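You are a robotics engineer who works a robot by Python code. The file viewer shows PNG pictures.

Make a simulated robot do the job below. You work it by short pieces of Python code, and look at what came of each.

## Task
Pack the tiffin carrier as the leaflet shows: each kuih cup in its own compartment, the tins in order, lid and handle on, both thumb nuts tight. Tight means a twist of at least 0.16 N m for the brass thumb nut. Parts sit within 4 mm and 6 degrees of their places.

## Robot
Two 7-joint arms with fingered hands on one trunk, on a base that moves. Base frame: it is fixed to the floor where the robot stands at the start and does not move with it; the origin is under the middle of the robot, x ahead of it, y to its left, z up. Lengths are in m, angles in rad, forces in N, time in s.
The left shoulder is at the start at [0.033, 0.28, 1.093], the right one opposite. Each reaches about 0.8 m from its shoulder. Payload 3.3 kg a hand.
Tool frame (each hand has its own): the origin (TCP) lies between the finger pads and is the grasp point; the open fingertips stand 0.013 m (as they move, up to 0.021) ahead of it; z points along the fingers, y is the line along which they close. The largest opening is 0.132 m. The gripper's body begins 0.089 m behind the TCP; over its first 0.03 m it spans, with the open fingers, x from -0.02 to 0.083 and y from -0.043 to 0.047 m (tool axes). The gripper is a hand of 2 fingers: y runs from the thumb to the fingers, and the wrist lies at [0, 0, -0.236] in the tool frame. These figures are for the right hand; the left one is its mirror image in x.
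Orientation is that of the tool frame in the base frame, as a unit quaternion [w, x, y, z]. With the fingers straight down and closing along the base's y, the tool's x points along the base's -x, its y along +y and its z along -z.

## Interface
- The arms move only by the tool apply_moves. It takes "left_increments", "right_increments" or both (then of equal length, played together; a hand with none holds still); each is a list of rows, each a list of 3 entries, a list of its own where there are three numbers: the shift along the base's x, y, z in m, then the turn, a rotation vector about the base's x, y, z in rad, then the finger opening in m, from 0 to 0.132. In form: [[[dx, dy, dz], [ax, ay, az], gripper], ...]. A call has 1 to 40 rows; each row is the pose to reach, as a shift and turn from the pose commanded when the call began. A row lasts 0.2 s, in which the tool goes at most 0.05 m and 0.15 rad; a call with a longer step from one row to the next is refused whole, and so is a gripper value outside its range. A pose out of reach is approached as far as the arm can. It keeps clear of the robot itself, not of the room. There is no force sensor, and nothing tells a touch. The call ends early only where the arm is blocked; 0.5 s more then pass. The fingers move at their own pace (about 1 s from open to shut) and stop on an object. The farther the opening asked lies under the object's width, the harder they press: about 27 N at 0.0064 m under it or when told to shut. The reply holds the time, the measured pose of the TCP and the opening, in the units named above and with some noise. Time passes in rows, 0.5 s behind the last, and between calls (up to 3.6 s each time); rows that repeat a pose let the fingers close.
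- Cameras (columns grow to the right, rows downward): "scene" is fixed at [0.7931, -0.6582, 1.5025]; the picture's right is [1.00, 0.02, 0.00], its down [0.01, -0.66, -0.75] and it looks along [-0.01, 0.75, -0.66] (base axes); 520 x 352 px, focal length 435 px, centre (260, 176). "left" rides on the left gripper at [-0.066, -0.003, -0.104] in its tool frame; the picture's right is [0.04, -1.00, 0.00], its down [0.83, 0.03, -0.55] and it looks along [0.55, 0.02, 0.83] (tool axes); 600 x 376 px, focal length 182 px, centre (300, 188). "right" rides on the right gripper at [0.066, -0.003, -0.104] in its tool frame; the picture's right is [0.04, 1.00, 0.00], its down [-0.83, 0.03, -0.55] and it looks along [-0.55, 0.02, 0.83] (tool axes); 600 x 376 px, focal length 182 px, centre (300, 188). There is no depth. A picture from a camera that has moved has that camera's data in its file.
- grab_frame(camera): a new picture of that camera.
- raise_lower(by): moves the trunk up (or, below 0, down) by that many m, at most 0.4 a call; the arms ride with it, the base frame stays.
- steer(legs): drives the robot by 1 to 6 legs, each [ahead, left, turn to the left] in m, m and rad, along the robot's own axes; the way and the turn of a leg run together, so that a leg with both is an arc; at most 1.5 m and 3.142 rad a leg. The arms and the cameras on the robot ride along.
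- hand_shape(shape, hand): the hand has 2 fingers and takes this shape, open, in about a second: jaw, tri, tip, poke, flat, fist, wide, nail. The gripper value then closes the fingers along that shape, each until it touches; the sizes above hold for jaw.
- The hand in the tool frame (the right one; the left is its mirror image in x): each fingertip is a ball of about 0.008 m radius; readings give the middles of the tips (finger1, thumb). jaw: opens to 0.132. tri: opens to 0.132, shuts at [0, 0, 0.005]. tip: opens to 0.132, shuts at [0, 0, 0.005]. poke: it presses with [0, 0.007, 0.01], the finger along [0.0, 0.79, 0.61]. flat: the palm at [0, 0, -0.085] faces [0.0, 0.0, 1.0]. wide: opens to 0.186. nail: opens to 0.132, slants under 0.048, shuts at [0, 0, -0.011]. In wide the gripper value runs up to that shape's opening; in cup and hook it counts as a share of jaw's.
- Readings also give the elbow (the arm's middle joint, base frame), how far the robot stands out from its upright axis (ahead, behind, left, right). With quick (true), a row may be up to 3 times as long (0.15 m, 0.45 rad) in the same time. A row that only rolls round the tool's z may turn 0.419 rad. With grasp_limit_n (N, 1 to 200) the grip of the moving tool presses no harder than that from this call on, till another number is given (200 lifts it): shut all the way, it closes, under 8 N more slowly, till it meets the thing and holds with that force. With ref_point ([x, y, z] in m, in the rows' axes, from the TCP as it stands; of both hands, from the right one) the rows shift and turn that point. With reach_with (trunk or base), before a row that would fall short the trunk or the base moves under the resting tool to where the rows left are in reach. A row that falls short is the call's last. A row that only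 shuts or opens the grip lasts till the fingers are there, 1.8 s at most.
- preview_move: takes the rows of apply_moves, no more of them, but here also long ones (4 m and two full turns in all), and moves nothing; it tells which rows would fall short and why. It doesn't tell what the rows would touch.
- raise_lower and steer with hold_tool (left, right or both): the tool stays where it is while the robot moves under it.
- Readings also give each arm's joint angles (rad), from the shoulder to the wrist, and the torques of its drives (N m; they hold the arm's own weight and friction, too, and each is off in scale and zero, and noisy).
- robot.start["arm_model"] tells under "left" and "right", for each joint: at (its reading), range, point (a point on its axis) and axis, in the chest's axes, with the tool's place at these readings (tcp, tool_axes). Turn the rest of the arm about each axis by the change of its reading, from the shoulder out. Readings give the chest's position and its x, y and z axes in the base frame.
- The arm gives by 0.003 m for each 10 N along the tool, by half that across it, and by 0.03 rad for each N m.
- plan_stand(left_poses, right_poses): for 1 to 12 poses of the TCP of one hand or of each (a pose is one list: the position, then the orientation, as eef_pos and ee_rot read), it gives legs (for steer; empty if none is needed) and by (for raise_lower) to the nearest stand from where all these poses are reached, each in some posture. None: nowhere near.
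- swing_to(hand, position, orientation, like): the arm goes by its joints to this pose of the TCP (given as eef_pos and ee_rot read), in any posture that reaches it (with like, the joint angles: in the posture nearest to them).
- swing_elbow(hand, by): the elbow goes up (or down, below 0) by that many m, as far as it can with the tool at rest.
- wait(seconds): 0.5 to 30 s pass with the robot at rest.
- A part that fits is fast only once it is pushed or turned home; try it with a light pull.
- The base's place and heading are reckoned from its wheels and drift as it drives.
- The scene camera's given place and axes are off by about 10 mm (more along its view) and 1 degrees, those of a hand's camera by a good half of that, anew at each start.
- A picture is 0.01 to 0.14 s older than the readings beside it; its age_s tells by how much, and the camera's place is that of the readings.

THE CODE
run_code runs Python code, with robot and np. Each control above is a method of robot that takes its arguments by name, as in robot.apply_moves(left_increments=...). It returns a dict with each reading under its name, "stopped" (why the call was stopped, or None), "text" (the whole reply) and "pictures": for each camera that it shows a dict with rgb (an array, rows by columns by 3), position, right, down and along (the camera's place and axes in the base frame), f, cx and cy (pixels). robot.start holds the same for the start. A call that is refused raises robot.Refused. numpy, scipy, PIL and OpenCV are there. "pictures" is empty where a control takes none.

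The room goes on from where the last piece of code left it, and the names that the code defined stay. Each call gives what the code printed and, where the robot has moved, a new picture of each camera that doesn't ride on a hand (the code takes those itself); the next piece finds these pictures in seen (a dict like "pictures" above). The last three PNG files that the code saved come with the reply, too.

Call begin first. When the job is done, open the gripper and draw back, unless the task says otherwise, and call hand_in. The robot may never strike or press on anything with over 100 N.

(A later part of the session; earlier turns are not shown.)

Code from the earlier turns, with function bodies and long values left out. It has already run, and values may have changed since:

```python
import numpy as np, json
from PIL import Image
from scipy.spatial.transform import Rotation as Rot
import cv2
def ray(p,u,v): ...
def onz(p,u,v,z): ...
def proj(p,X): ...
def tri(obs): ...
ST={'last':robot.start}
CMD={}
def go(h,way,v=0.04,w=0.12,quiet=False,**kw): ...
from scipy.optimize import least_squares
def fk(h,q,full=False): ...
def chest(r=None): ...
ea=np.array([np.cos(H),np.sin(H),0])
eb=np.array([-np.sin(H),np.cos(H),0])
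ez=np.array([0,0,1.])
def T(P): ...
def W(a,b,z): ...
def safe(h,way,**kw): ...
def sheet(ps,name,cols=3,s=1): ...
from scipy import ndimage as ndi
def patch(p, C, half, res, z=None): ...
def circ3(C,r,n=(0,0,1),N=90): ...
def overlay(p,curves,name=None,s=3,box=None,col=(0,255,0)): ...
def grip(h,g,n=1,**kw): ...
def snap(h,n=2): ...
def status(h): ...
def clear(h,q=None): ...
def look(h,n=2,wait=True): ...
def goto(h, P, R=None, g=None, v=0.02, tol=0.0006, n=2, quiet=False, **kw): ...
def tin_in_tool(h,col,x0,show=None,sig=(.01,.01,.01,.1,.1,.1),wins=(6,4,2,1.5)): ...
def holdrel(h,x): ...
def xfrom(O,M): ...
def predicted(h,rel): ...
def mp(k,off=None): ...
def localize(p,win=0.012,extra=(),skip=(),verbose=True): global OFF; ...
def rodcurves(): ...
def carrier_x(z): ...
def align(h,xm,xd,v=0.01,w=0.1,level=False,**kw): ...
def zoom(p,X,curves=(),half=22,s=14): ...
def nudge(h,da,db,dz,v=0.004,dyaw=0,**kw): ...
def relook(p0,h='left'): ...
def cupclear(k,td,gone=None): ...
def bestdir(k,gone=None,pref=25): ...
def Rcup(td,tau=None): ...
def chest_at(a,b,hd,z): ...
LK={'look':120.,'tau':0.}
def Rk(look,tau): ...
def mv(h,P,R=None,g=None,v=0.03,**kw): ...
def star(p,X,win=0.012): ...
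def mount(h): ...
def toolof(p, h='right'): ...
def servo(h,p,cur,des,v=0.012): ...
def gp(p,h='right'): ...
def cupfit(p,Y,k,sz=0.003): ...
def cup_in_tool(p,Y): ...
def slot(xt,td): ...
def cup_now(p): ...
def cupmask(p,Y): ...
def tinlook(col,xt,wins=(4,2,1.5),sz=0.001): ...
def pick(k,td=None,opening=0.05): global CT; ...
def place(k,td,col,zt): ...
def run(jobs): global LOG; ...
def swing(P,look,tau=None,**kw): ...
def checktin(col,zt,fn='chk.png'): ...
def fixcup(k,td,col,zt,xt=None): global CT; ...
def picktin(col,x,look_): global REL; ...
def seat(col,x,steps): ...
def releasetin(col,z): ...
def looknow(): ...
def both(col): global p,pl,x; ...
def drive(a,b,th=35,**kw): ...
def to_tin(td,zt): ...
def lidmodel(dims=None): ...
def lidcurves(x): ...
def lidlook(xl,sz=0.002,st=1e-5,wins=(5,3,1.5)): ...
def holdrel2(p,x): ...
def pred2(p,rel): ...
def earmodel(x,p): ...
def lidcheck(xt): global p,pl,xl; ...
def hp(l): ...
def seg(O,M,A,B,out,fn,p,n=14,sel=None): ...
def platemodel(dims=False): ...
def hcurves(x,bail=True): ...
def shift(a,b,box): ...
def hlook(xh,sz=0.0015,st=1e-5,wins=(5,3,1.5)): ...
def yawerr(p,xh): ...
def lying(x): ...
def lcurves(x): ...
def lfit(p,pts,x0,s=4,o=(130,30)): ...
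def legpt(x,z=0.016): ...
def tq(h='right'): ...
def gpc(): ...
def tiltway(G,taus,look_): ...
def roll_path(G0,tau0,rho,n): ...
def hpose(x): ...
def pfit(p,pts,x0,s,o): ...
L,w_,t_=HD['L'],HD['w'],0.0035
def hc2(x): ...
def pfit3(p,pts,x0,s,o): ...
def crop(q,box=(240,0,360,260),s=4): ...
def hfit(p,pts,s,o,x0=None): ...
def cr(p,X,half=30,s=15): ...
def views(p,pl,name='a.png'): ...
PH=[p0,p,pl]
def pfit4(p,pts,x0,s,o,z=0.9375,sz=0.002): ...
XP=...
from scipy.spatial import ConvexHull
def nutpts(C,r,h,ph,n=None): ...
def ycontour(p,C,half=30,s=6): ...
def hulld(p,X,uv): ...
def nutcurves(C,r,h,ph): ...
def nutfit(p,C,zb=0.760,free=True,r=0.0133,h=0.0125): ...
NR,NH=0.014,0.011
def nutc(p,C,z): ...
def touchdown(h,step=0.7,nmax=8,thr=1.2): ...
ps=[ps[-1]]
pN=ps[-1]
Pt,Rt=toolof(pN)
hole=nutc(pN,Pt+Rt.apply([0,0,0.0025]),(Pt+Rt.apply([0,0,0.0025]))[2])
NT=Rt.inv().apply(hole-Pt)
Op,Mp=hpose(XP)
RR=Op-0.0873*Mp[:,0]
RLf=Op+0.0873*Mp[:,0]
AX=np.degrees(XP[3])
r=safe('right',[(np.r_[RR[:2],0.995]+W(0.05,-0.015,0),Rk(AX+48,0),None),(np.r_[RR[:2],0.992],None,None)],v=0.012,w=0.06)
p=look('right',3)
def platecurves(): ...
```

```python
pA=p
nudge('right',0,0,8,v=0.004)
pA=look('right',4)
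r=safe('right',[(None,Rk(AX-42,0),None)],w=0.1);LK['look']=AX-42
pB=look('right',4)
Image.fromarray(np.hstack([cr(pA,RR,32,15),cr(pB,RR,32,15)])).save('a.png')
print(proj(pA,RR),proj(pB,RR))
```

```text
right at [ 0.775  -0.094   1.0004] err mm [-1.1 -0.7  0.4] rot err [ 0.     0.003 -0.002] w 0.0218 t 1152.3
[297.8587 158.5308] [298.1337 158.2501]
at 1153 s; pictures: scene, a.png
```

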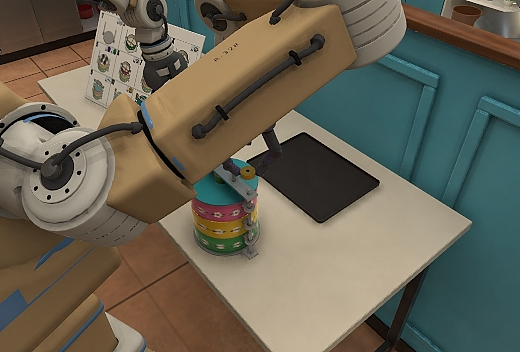

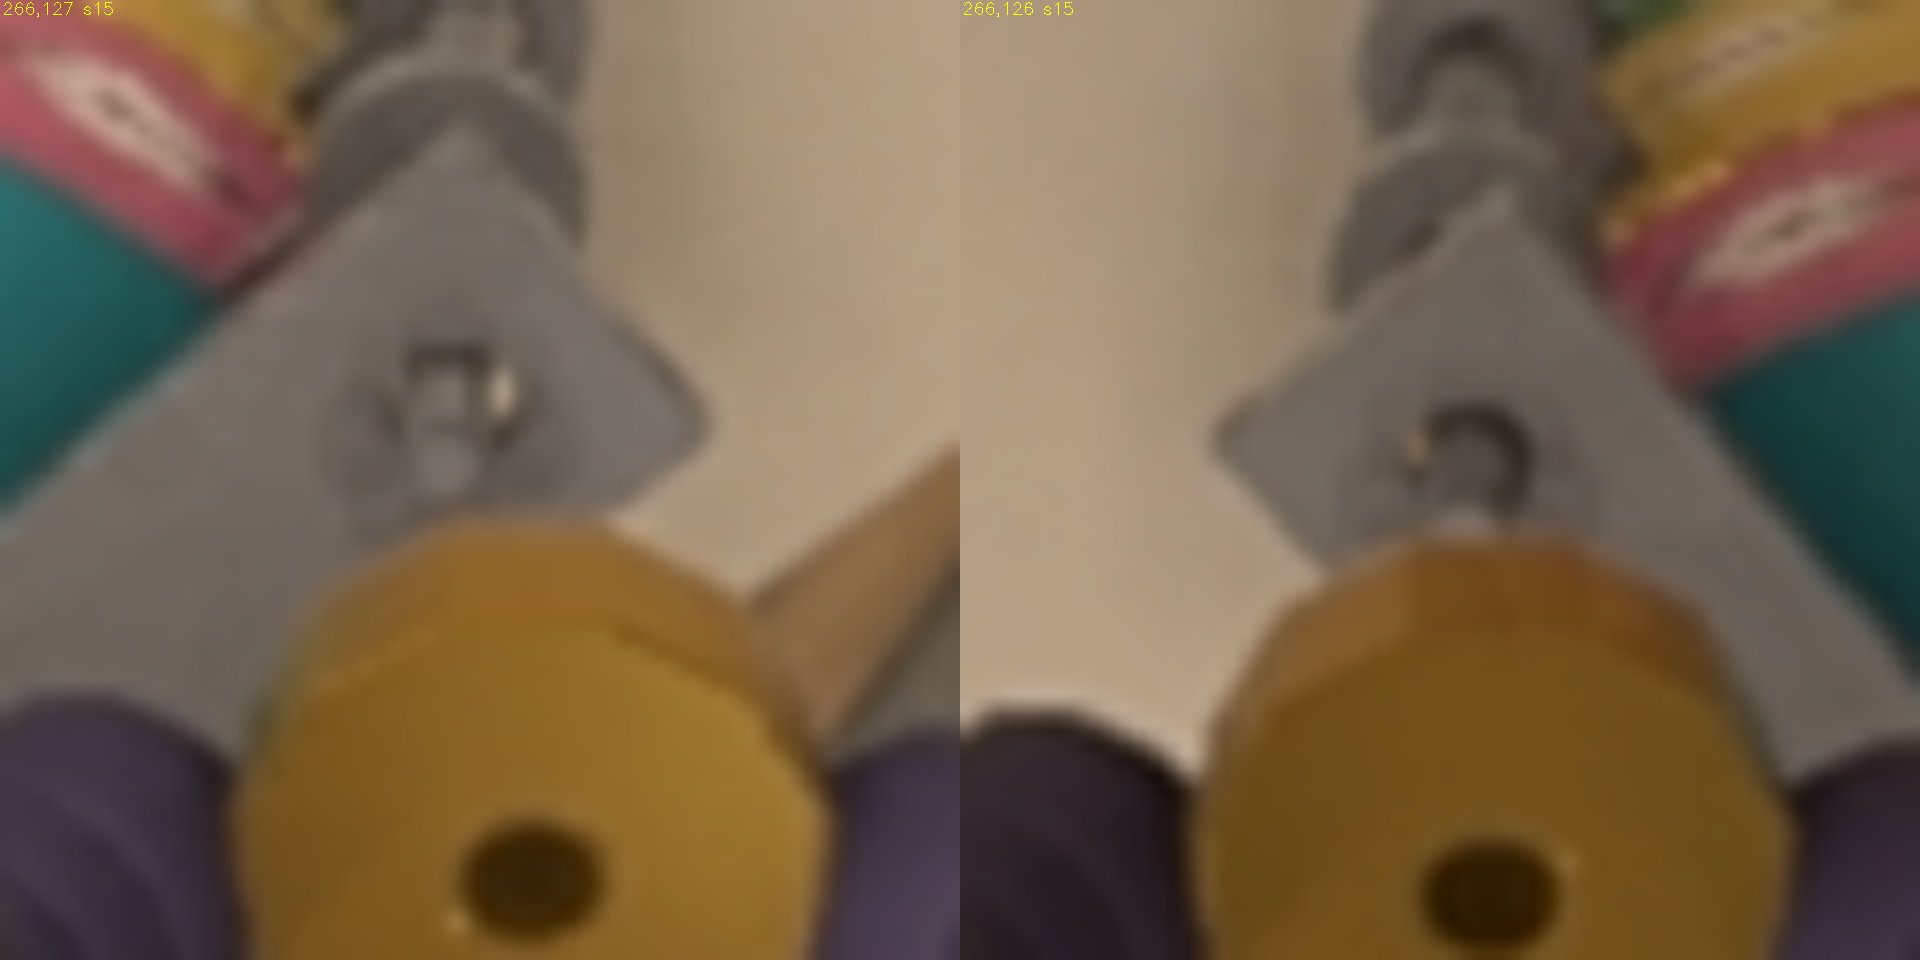

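```python
oA=np.array([266,127]);oB=np.array([266,126])
for nm,a,b,z in (('top',(446,466),(508,540),0.946),('hole',(455,405),(508,462),0.937)):
    ua=oA+np.array(a)/15;ub=oB+np.array(b)/15
    X,res=tri([(pA,*ua),(pB,*ub)]);print(nm,'tri',T(X),res,'A',T(onz(pA,*ua,z)),'B',T(onz(pB,*ub,z)))
def nutin(p,zt=0.0025):
    Pt,Rt=toolof(p);C=Pt+Rt.apply([0.001,0.001,zt]);h=nutc(p,C,C[2]);return h,Rt.inv().apply(h-Pt)
for q in (pA,pB): h,t=nutin(q);print('nut',T(h),t,'tool',T(toolof(q)[0]),np.round(toolof(q)[1].apply(ez),3))
print(T(CMD['right'][0]),T(RR))
```

```text
top tri [ 0.5286 -0.5745  0.9458] [array([-0.9,  1.1]), array([-1. , -1.1])] A [ 0.5289 -0.576   0.946 ] B [ 0.5287 -0.5732  0.946 ]
hole tri [ 0.5281 -0.5748  0.9355] [array([-0.8,  0.9]), array([-0.8, -0.8])] A [ 0.5287 -0.5765  0.937 ] B [ 0.5277 -0.5742  0.937 ]
nut [ 0.5274 -0.5814  0.9973] [0.0024 0.0013 0.0025] tool [ 0.5266 -0.5788  0.9998] [-0.    -0.006 -1.   ]
nut [ 0.5233 -0.5778  0.9987] [0.0021 0.001  0.0025] tool [ 0.5255 -0.577   1.0012] [-0.005  0.001 -1.   ]
[ 0.5272 -0.5771  1.    ] [ 0.5272 -0.5771  0.946 ]
at 1153 s; pictures: none, as the robot has not moved
```

```python
def nutmodel(Pt,Rt,y):
    Rn=Rt*Rot.from_euler('yx',[y[3],y[5] if len(y)>5 else 0]);t=y[4]+np.arange(12)*np.pi/6;C=Pt+Rt.apply(y[:3])
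    ring_=NR*np.stack([np.cos(t),np.sin(t),0*t],1)
    return C,np.vstack([C+Rn.apply(ring_),C+Rn.apply(ring_+[0,0,NH])]),Rn
def ycont2(p,C,half=30,s=6):
    u,v=proj(p,C);u0,v0=int(round(u))-half,int(round(v))-half
    im=np.asarray(p['rgb']).astype(np.float32)
    f=(0.6*im[...,0]+0.4*im[...,1]-im[...,2])/(im.sum(2)+30)
    return f
def heldnut(p,h='right',show=False):
    Pt,Rt=toolof(p,h);C0=Pt+Rt.apply([0.001 if h=='right' else -0.001,0.001,0.0025]);hole=proj(p,nutc(p,C0,C0[2]))
    f=ycont2(p,C0);y=np.array([0.001,0.001,0.003,0,np.pi/12]);
    for it in range(3):
        C,X,Rn=nutmodel(Pt,Rt,y);uv=proj(p,X);cen=uv.mean(0);Hh=ConvexHull(uv);pts=[]
        for th in np.radians(np.arange(0,360,5)):
            d=np.array([np.cos(th),np.sin(th)]);e=Hh.equations;tt=-(e[:,:2]@cen+e[:,2])/(e[:,:2]@d+1e-12);t0=tt[tt>0].min()
            s=t0+np.arange(-3.5,3.51,0.2);pr=ndi.map_coordinates(f,[(cen[1]+s*d[1])-0.5,(cen[0]+s*d[0])-0.5],order=3);g=-np.gradient(pr);j=np.argmax(g)
            if 2<j<len(s)-3 and g[j]>0.006: pts.append(cen+s[j]*d)
        pts=np.array(pts)
        def res(y):
            C,X,Rn=nutmodel(Pt,Rt,y);return np.r_[hulld(p,X,pts),(proj(p,C)-hole)*4,(y[2]-0.0025)/0.001*0.6]
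        so=least_squares(res,y,x_scale=[1e-3]*3+[0.05]*2,loss='soft_l1',f_scale=0.3);y=so.x
    C,X,Rn=nutmodel(Pt,Rt,y);print('held: top',np.round(y[:3]*1000,1),'tilt',np.round(np.degrees(y[3]),1),'ph',np.round(np.degrees(y[4]),1),'n',len(pts),'med',np.round(np.median(np.abs(so.fun)),2),'bottom',np.round(Rt.inv().apply(C+Rn.apply([0,0,NH])-Pt)*1000,1))
    im=zoom(p,C,[np.vstack([X[:12],X[:1]]),(np.vstack([X[12:],X[12:13]]),(255,0,0))],half=30,s=11)
    return y,C+Rn.apply([0,0,NH]),im
outs=[heldnut(q) for q in (pN,pA,pB)]
sheet([o[2] for o in outs],'a.png')
```

```text
held: top [-1.   1.4  6.1] tilt -0.5 ph 12.8 n 71 med 0.27 bottom [-1.1  1.4 17.1]
held: top [0.6 1.3 5.3] tilt -5.0 ph 13.2 n 72 med 0.29 bottom [-0.4  1.3 16.2]
held: top [-0.3  1.2  6.2] tilt -0.0 ph 13.5 n 72 med 0.23 bottom [-0.3  1.2 17.2]
at 1153 s; pictures: a.png
```

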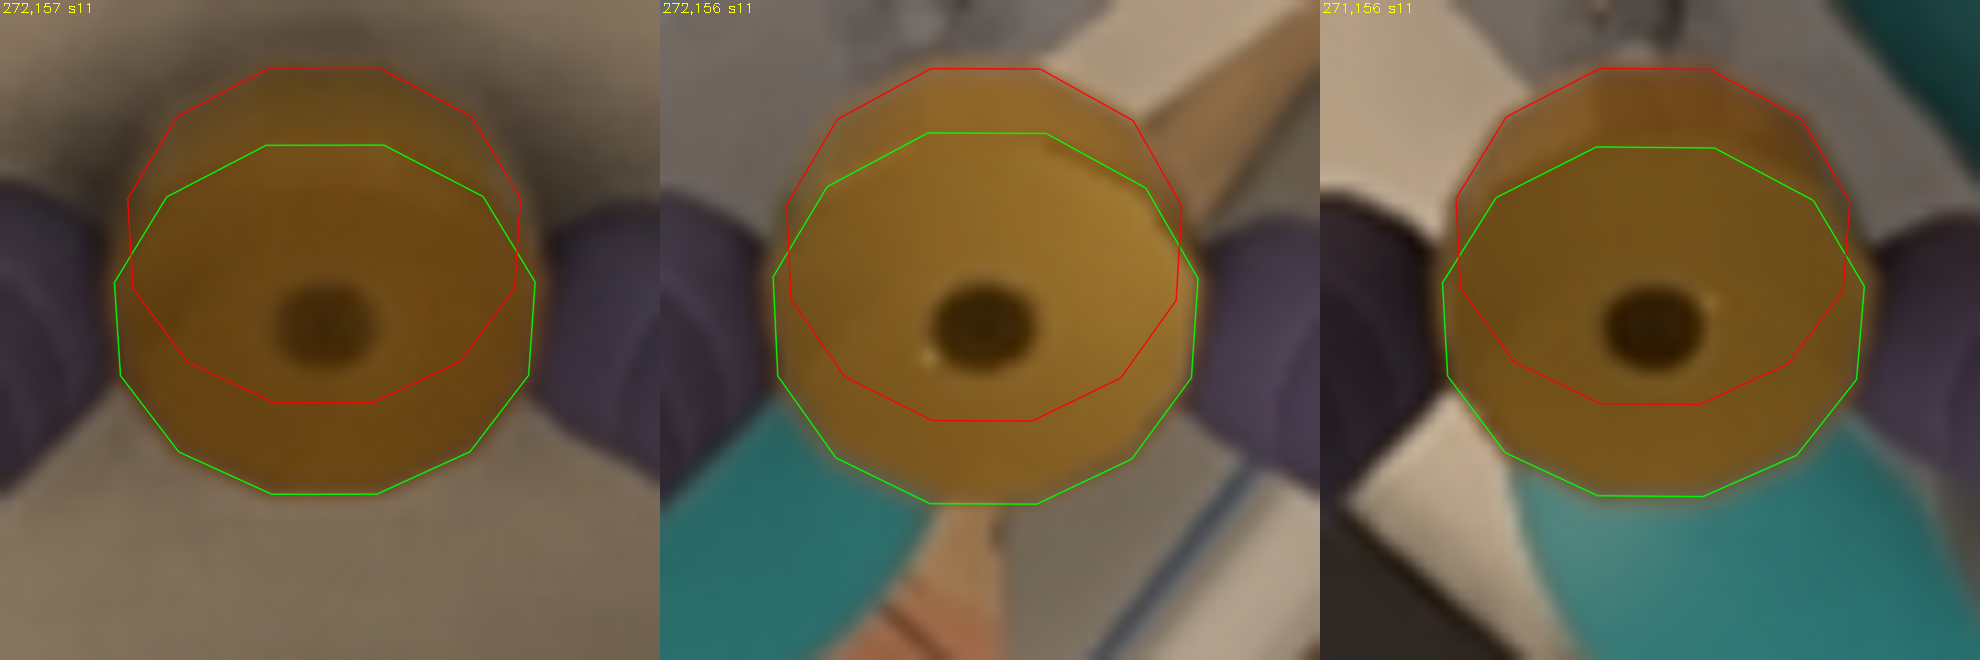

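```python
RR=W(0.5286,-0.5750,0.946)
NB=np.array([0.0015,0.0012,0.0140])   # nut's bottom centre in the tool
R0=Rk(AX+48,0)
r=safe('right',[(np.r_[(RR-R0.apply(NB))[:2],1.0],R0,None)],w=0.1,v=0.004);LK['look']=AX+48
nudge('right',0,0,-3,v=0.003)
p=look('right',4)
def axisline(p,h='right'):
    Pt,Rt=toolof(p,h);B=Pt+Rt.apply(NB);return B
B=axisline(p);Bp=np.r_[B[:2],0.946];Bq=np.r_[B[:2],0.937]
Image.fromarray(zoom(p,Bp,[circ3(Bp,0.002),(circ3(Bq,0.004),(255,0,0))],half=30,s=16)).save('a.png');print(T(B),ST['last']['right_gripper_width'],proj(p,nutin(p)[0]))
```

```text
right at [ 0.7732 -0.09    0.9989] err mm [-1.2 -0.6 -1.1] rot err [-0.004  0.004  0.   ] w 0.0217 t 1156.5
[ 0.5264 -0.5764  0.9829] 0.0217 [301.5679 185.6369]
at 1158 s; pictures: scene, a.png
```

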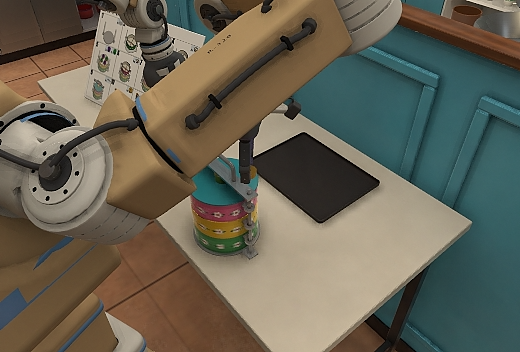

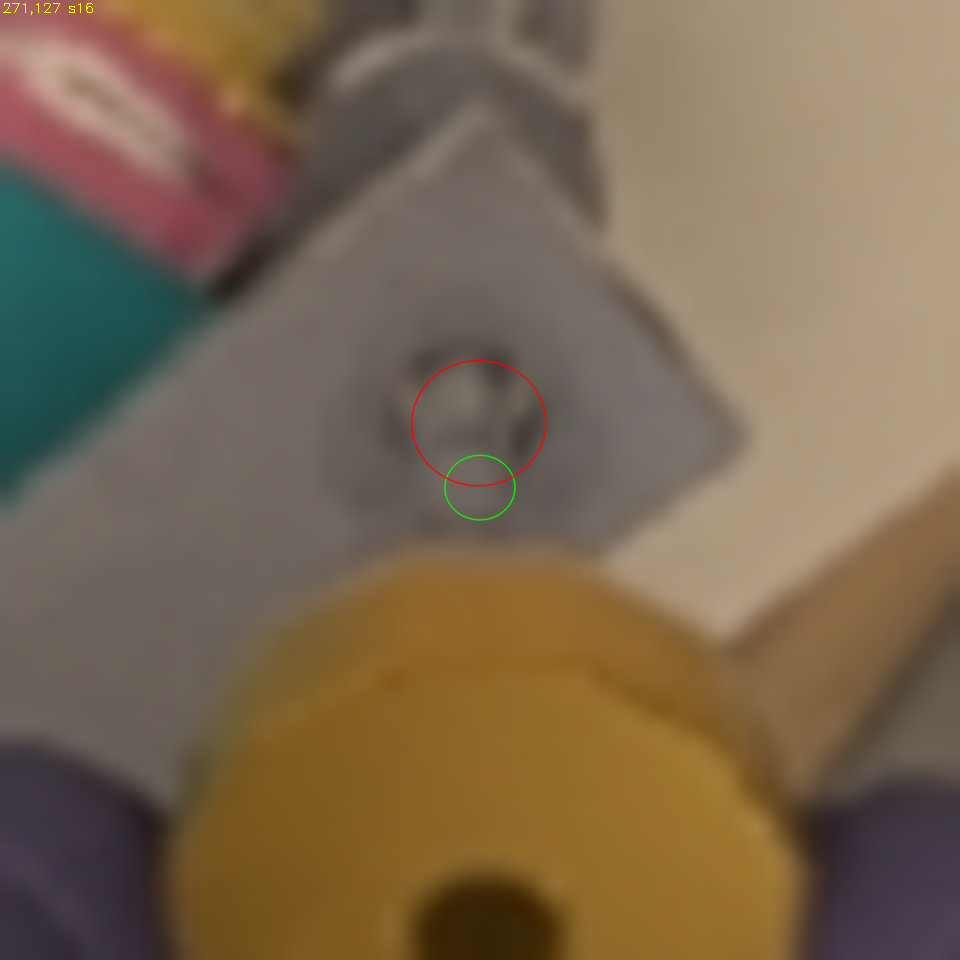

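```python
rodA=(onz(p,271+463/16,127+468/16,0.946)+onz(p,271+465/16,127+408/16,0.937))/2
print('rod',T(rodA),'nut',T(B),'d',np.round((T(rodA)-T(B))[:2]*1000,1))
pRef=p
def cornerpatch(p,C,half=0.03,res=0.0001):
    im,P=patch(p,np.r_[C[:2],0.9365],half,res);return np.clip(im,0,255).astype(np.uint8)
d=T(rodA)-T(B)
nudge('right',d[0]*1000,d[1]*1000,-(B[2]-0.950)*1000,v=0.005)
p=look('right',4);B=axisline(p);print('nut',T(B),ST['last']['right_gripper_width'],proj(p,nutin(p)[0]))
def cmp(p,pRef,rod,name='a.png'):
    ims=[]
    for q in (pRef,p):
        im=np.ascontiguousarray(cornerpatch(q,rod,0.04,0.0001));n=im.shape[0]//2
        for k in range(-4,5): cv2.line(im,(n+k*100,0),(n+k*100,2*n),(0,255,0),1);cv2.line(im,(0,n+k*100),(2*n,n+k*100),(0,255,0),1)
        ims.append(im)
    Image.fromarray(np.hstack(ims)).save(name)
cmp(p,pRef,rodA)
```

```text
rod [ 0.5278 -0.5766  0.9415] nut [ 0.5264 -0.5764  0.9829] d [ 1.4 -0.1]
nut [ 0.5288 -0.5747  0.9508] 0.0217 [301.3888 185.4862]
at 1160 s; pictures: scene, a.png
```

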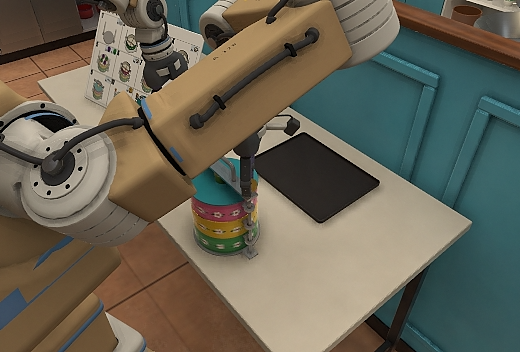

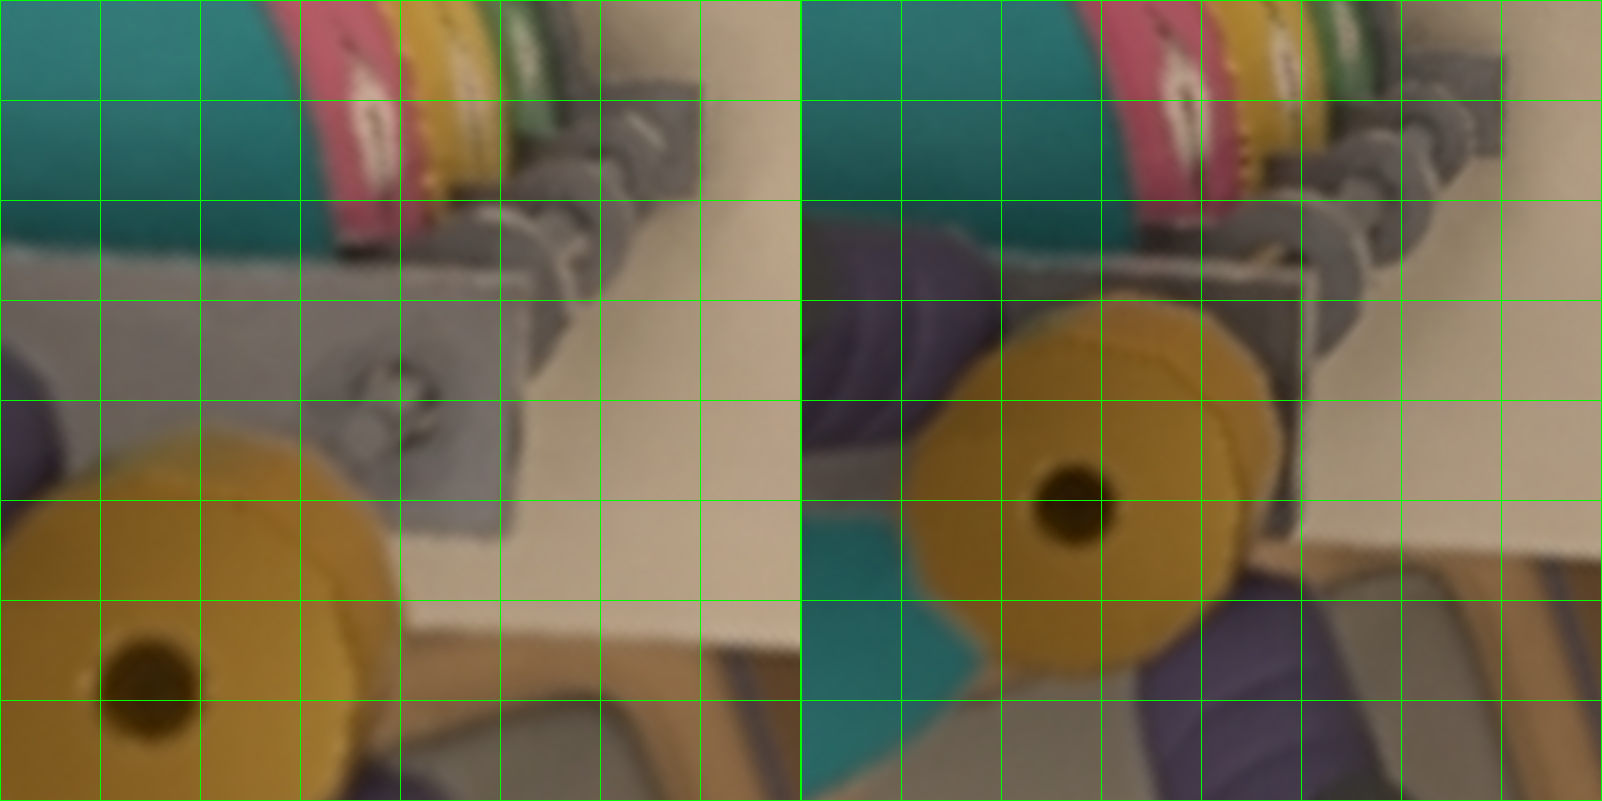

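```python
nudge('right',-0.7,-0.4,-2,v=0.001)
print(tq())
hit=touchdown('right',1.0,7,thr=1.0);print('hit',hit)
p=look('right',4);B=axisline(p);print('nut',T(B),ST['last']['right_gripper_width'],proj(p,nutin(p)[0]),tq())
cmp(p,pRef,rodA)
```

```text
[11.12 -1.76  4.01 -1.17  0.06 -0.06  0.07]
  z 0.9611 meas 0.9616 t1 10.74
  z 0.9601 meas 0.9602 t1 10.99
  z 0.9591 meas 0.9578 t1 12.07
  z 0.9581 meas 0.9573 t1 11.48
  z 0.9571 meas 0.9563 t1 11.20
  z 0.9561 meas 0.9563 t1 11.33
  z 0.9551 meas 0.9562 t1 10.46
hit False
nut [ 0.528  -0.5747  0.9427] 0.0222 [300.9325 186.8836] [11.07 -0.76  2.4  -1.68 -0.98 -0.62  0.  ]
at 1164 s; pictures: scene, a.png
```

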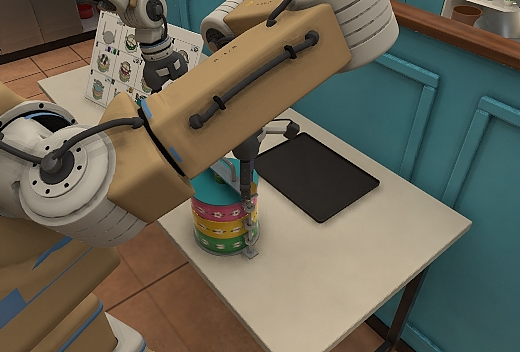

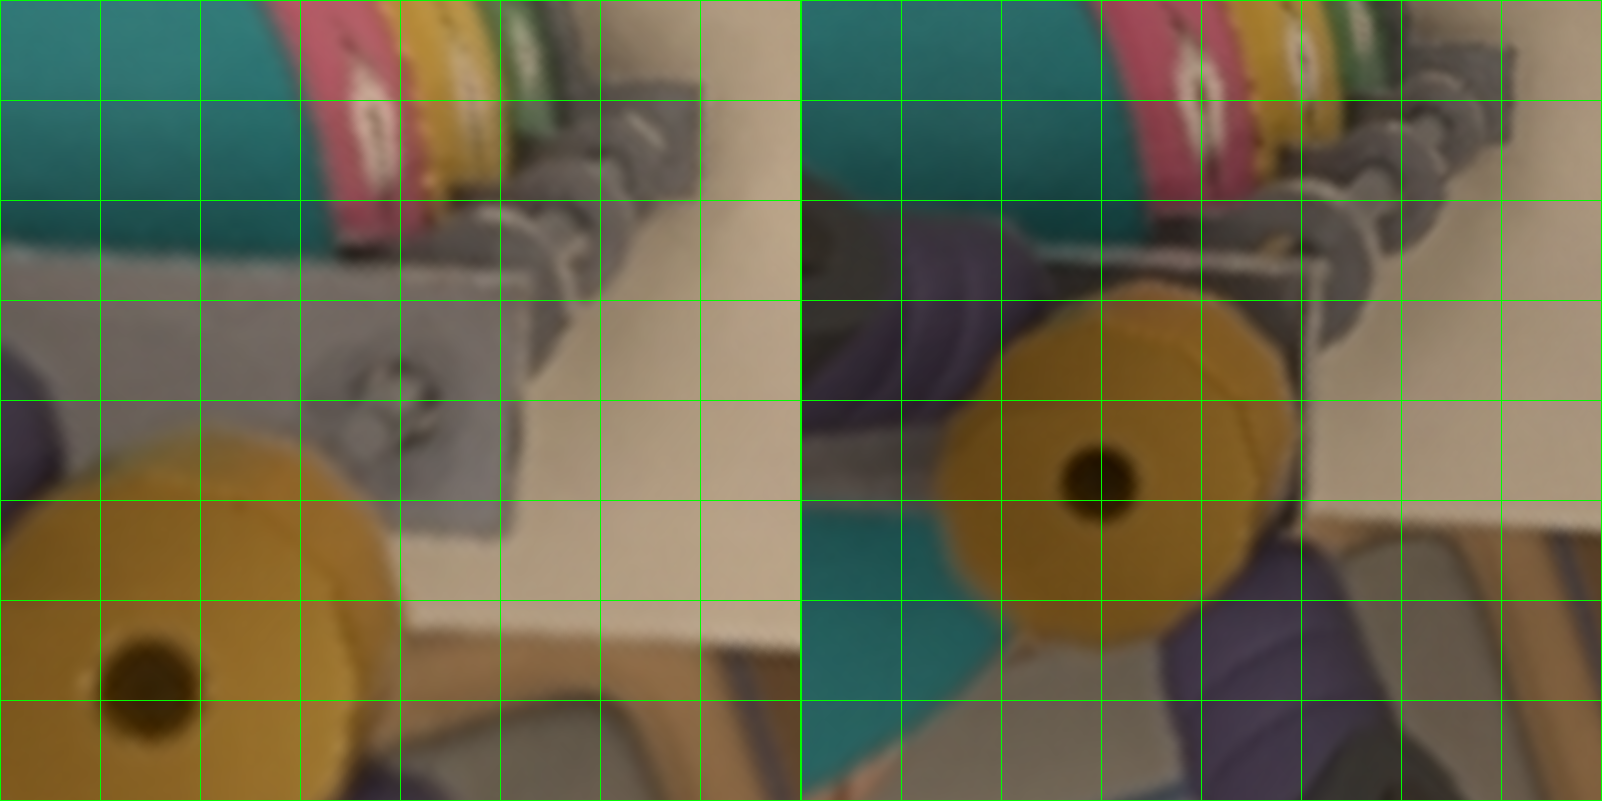

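```python
def jac(h):
    c,A=chest();q=ST['last'][h+'_joint angles'];p_,Rm,pts,axs=fk(h,q,True);tcp=c+A@p_
    J=np.zeros((7,6))
    for i in range(7):
        ax=A@axs[i];J[i,:3]=np.cross(ax,tcp-(c+A@pts[i]));J[i,3:]=ax
    return J
def wrench(h,t0,t=None):
    t=tq(h) if t is None else t;J=jac(h);sg=np.array([0.4,0.6,0.3,0.3,0.06,0.06,0.03])
    A=np.vstack([J/sg[:,None],np.diag([0,0,0,1/0.03,1/0.03,0])]);b=np.r_[-(t-t0)/sg,np.zeros(6)]
    w=np.linalg.lstsq(A,b,rcond=None)[0];return np.array([w[:3]@ea,w[:3]@eb,w[2],w[5]])
def tqavg(h='right',n=3):
    ts=[]
    for i in range(n): ST['last']=robot.wait(seconds=0.5);ts.append(tq(h))
    return np.mean(ts,0)
T0=np.array([11.12,-1.2,4.01,-1.4,0.04,-0.03,0.03])
print(np.round(jac('right'),3))
t=tqavg();print(t,'force on hand a,b,z, Mz',np.round(wrench('right',T0,t),2))
```

```text
[[ 0.14   0.229  0.323  0.854 -0.52  -0.001]
 [ 0.147 -0.055  0.016  0.249  0.41  -0.877]
 [-0.212  0.283  0.199  0.846  0.349  0.403]
 [-0.182 -0.262 -0.066 -0.46   0.098  0.882]
 [-0.233  0.19   0.001  0.614  0.752  0.237]
 [-0.149 -0.183 -0.001 -0.775  0.631  0.005]
 [ 0.    -0.    -0.    -0.002  0.005 -1.   ]]
[10.94   -0.85    2.49   -1.7667 -0.9767 -0.6133  0.0033] force on hand a,b,z, Mz [-3.01  2.92  2.58 -0.03]
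at 1166 s; pictures: scene
```

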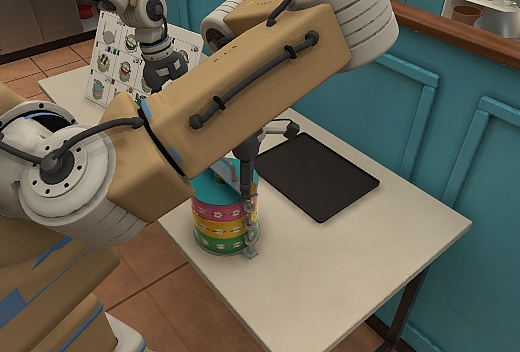

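```python
nudge('right',-0.5,0.5,0,v=0.001)
print(np.round(wrench('right',T0,tqavg(n=2)),2))
def turn(h,deg,dz=0,c=(0.0015,0.001,0),w=0.07,da=0,db=0,**kw):
    P0,R0=CMD[h][0].copy(),CMD[h][1];C=P0+R0.apply(c);n=max(1,int(np.ceil(abs(np.radians(deg))/w)));way=[]
    for i in range(1,n+1):
        Q=Rot.from_euler('z',np.radians(deg)*i/n)*R0;way.append((C-Q.apply(c)+W(da,db,dz)/1000*i/n,Q,None))
    r=go(h,way,quiet=True,**kw)
    if h=='right': LK['look']+=deg
    return r
ims=[]
for k in range(3):
    r=turn('right',-32,dz=-0.2);t=tq();p=snap('right',2)
    print('look',round(LK['look']),'z',r['right_eef_pos'][2],'w',r['right_gripper_width'],t,np.round(wrench('right',T0,t),2),proj(p,nutin(p)[0]))
    ims.append(crop(p,(240,125,360,235),5))
sheet(ims,'a.png')
```

```text
[-2.54  1.12  3.36 -0.04]
look 103 z 0.9576 w 0.0223 [ 9.72 -0.65  3.05 -0.73 -0.62 -0.02  0.04] [-0.23  2.11  3.05  0.01] [300.7815 186.5748]
look 71 z 0.9559 w 0.0228 [ 9.71 -0.94  2.64  0.38 -0.79  0.87  0.06] [3.44 3.3  0.96 0.03] [300.3262 187.1007]
look 39 z 0.9572 w 0.0228 [ 8.98 -1.66  2.7  -0.16 -0.38  0.75 -0.01] [ 3.05  1.87  3.32 -0.04] [300.4631 187.2872]
at 1173 s; pictures: scene, a.png
```

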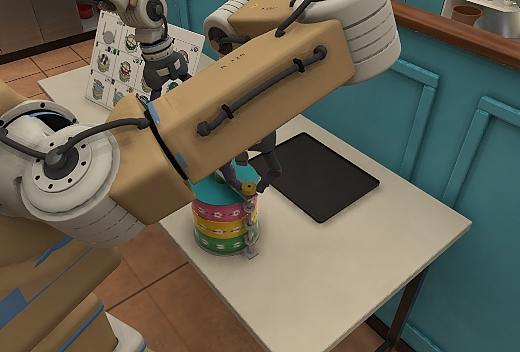

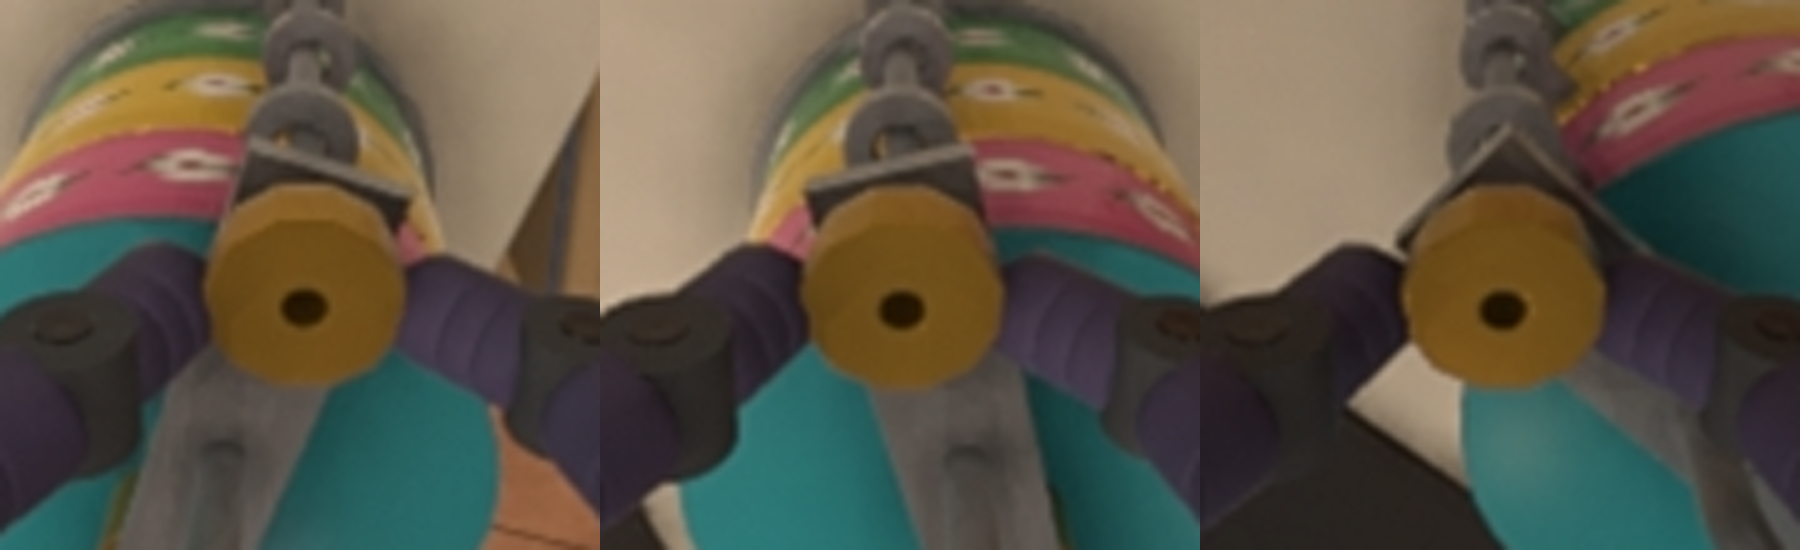

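```python
nudge('right',0.4,0.3,0.8,v=0.001)
grip('right',0.036,n=2)
p=look('right',3);print(tq());TF39=tq()
pl=snap('left',3)
r=turn('right',48,w=0.2);p2=look('right',3);TF87=tq()
r=turn('right',48,w=0.2);p3=look('right',3);TF135=tq()
print(TF39,TF87,TF135)
def nutobs(p,z=0.954):
    return proj(p,nutc(p,RR,z))
obs=[(q,*nutobs(q)) for q in (p,p2,p3)];X,res=tri(obs);print('nut top',T(X),res,[T(gp(q)) for q in (p,p2,p3)])
sheet([crop(q,(240,125,360,235),5) for q in (p,p2,p3)],'a.png')
```

```text
right at [ 0.777  -0.0895  0.9559] err mm [-0.3 -0.9  0.6] rot err [-0.004  0.002  0.002] w 0.0367 t 1174.9
[11.41 -1.3   4.15 -1.02  0.02  0.04  0.02]
[11.41 -1.3   4.15 -1.02  0.02  0.04  0.02] [11.16 -1.21  4.08 -1.14 -0.04  0.01  0.04] [11.32 -1.65  4.08 -1.17  0.04 -0.01  0.05]
nut top [ 0.5282 -0.5749  0.9552] [array([-0.6, -0.8]), array([-0.4, -0.4]), array([-0.7,  1.3])] [array([ 0.5292, -0.5738,  0.9502]), array([ 0.5287, -0.573 ,  0.9511]), array([ 0.5284, -0.5734,  0.9505])]
at 1181 s; pictures: scene, a.png
```

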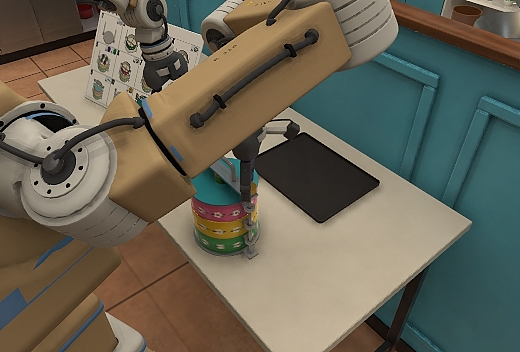

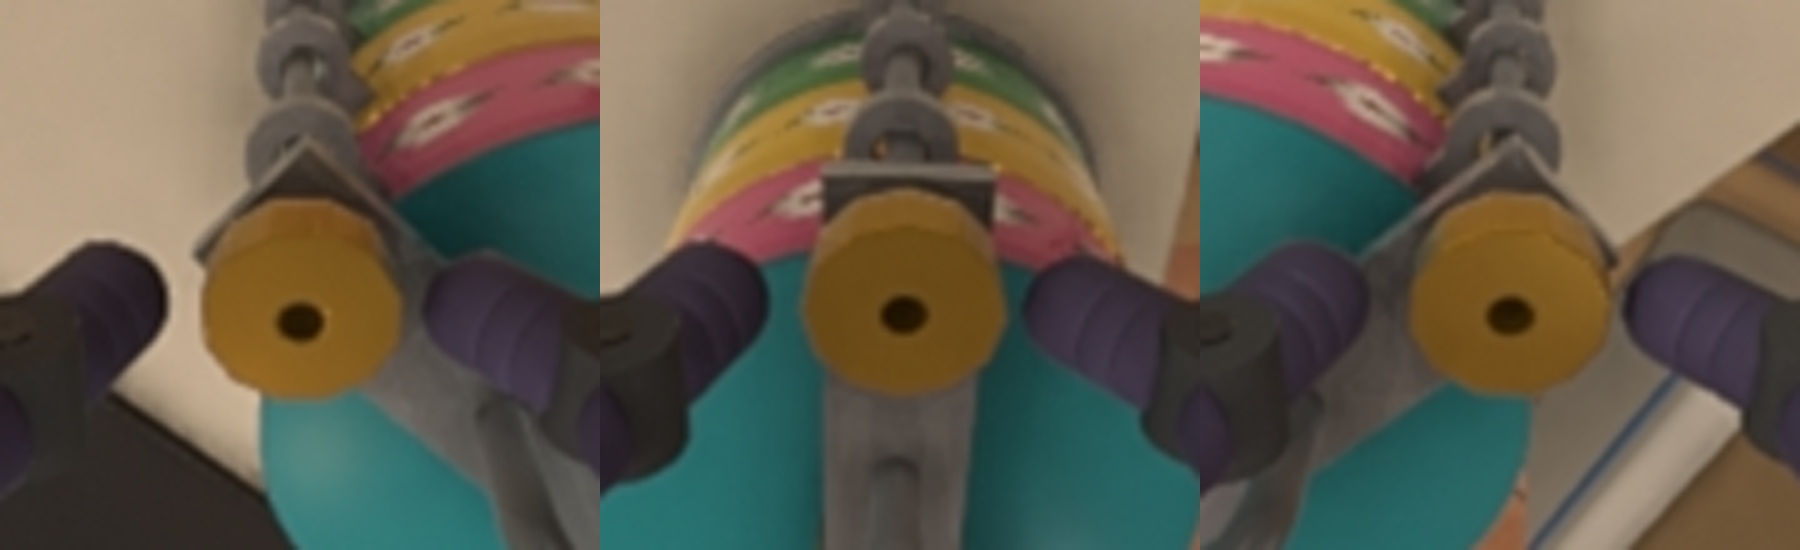

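```python
NT_={'z':0.9552,'C':X.copy(),'total':96}
def gapmeasure(p):
    # height of the nut's top from the offset of its hole against the plate's end edge (view along the handle)
    Pt,Rt=toolof(p);hole=nutobs(p,NT_['z']);u=hole[0];im=np.asarray(p['rgb']).astype(float).mean(2)
    return hole
def centre(h,p,dzgrip=0.0045):
    N=nutc(p,NT_['C'],NT_['z']);G=gp(p,h);d=np.r_[(N-G)[:2],0];d[2]=NT_['z']-dzgrip+0.005-CMD[h][0][2]
    return d,N
def stroke(start=129,deg=90,force=10,press=1.0,follow=0.5,parts=2,lim=0.12):
    if abs(LK['look']-start)>0.3: turn('right',start-LK['look'],c=(0,0,0),w=0.2)
    p=look('right',2);t0=tq();d,N=centre('right',p)
    go('right',[(CMD['right'][0]+d,None,0.032)],v=0.002,quiet=True)
    go('right',[(None,None,0.012)]*3,quiet=True,grasp_limit_n=force)
    if press: nudge('right',0,0,-press,v=0.001)
    print(' d',np.round(T(d)*1000,1),'gripped w',ST['last']['right_gripper_width'],np.round(wrench('right',t0),2))
    for k in range(parts):
        r=turn('right',-deg/parts,dz=-follow/parts,c=(0,0,0));t=tq();wv=wrench('right',t0,t);NT_['total']+=deg/parts
        print('  look',round(LK['look']),'z',r['right_eef_pos'][2],'w',r['right_gripper_width'],'t7',t[6],np.round(wv,2))
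        if abs(t[6]-t0[6])>lim: print('  twist reached');break
    pg=snap('right',2)
    nudge('right',0,0,press*0.7,v=0.001);go('right',[(None,None,0.036)]*2,quiet=True)
    pe=look('right',2)
    turn('right',87-LK['look'],c=(0,0,0),w=0.2);pm=look('right',3)
    return p,pg,pe,pm
PM=[p2]
o=stroke();PM.append(o[3])
sheet([crop(q,(240,125,360,235),5) for q in o[:3]],'a.png')
def pmsheet(ps,name='b.png'):
    ims=[]
    for q in ps:
        u,v=nutobs(q,NT_['z']);Mx=np.float32([[8,0,-(u-30)*8+3.5],[0,8,-(v-42)*8+3.5]]);im=cv2.warpAffine(np.asarray(q['rgb']).astype(np.uint8),Mx,(480,520),flags=cv2.INTER_CUBIC)
        for y in range(0,520,40): cv2.line(im,(0,y),(12,y),(0,255,0),1)
        ims.append(im)
    sheet(ims,name,cols=min(4,len(ims)))
pmsheet(PM)
```

```text
d [-0.7 -1.9  0.4] gripped w 0.023 [-1.47  1.21  0.96 -0.03]
  look 84 z 0.9542 w 0.0234 t7 0.01 [1.63 4.22 1.   0.01]
  look 39 z 0.9542 w 0.0237 t7 0.01 [2.74 0.37 1.18 0.01]
at 1195 s; pictures: scene, a.png, b.png
```

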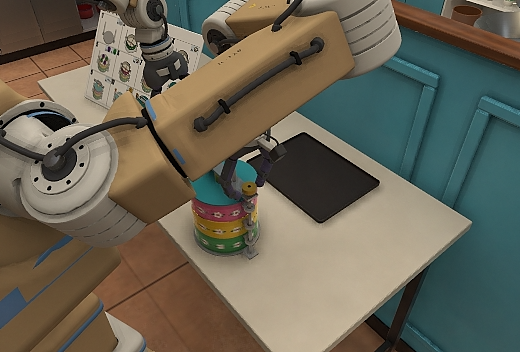

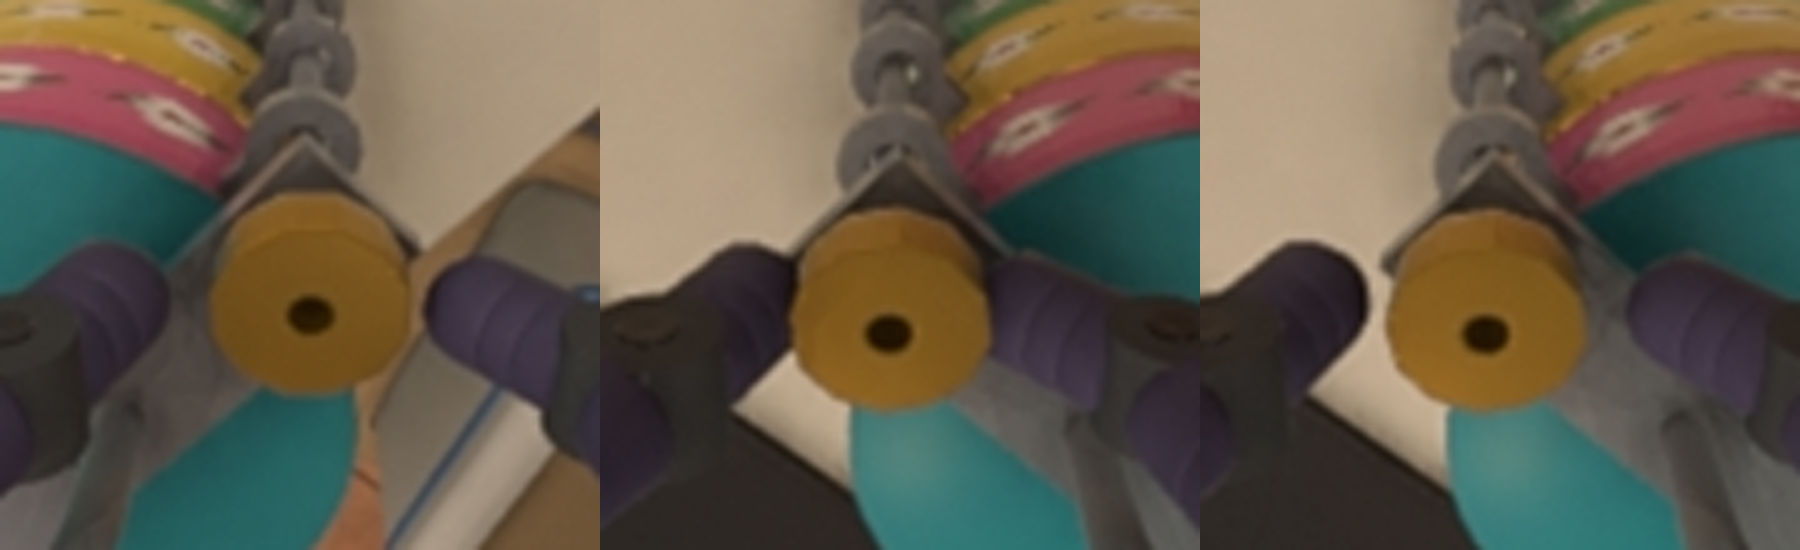

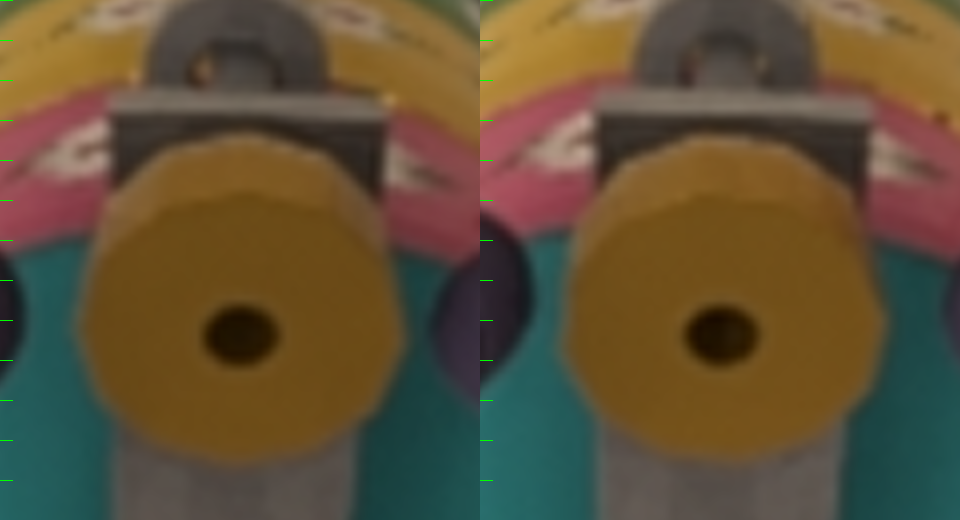

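```python
def edgegap(q):
    u,v=nutobs(q,NT_['z']);im=np.asarray(q['rgb']).astype(float).mean(2);s=np.arange(-36,-20,0.1);out=[]
    for du in (-13,-12,-11,12,13,14):
        pr=ndi.map_coordinates(im,[v+s-0.5,u+du+0*s-0.5],order=3);g=-np.gradient(ndi.gaussian_filter1d(pr,4));out.append(s[np.argmax(g)])
    cam=q['position'];e=onz(q,u,v+np.mean(out),0.937);
    # plate end is 11.2 mm from the rod: intersect the hole's ray with the rod's axis
    o,dr=ray(q,u,v);ax=Mp[:,0];t=((e+0.0112*ax-o)@ax)/(dr@ax);return round(float(np.mean(out)),2),round(float((o+t*dr)[2]),4)
print([edgegap(q) for q in PM])
for k in range(2):
    o=stroke(press=1.5);PM.append(o[3]);print(NT_['total'],edgegap(o[3]))
pmsheet(PM)
pl2=snap('left',3)
sheet([crop(q,(220,120,360,300),5) for q in (PH[2],pl,pl2)][:2]+[crop(pl2,(220,120,360,300),5)],'a.png',s=0.9)
```

```text
[(-27.4, 0.9563), (-27.4, 0.956)]
 d [ 1.7 -1.5  0.8] gripped w 0.021 [ 0.32  2.    2.42 -0.04]
  look 84 z 0.9545 w 0.0209 t7 0.04 [-1.13  2.65 -0.75  0.03]
  look 39 z 0.954 w 0.021 t7 0.06 [ 1.25 -0.27  1.01  0.05]
276.0 (-27.22, 0.956)
 d [-0.8  1.1  0.9] gripped w 0.0227 [ 0.34  2.23 -0.38 -0.11]
  look 84 z 0.9548 w 0.0233 t7 0.04 [ 1.04  0.03  0.99 -0.01]
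  look 39 z 0.9555 w 0.0232 t7 0.08 [ 0.88 -2.22  0.78  0.03]
366.0 (-26.9, 0.9553)
at 1227 s; pictures: scene, b.png, a.png
```

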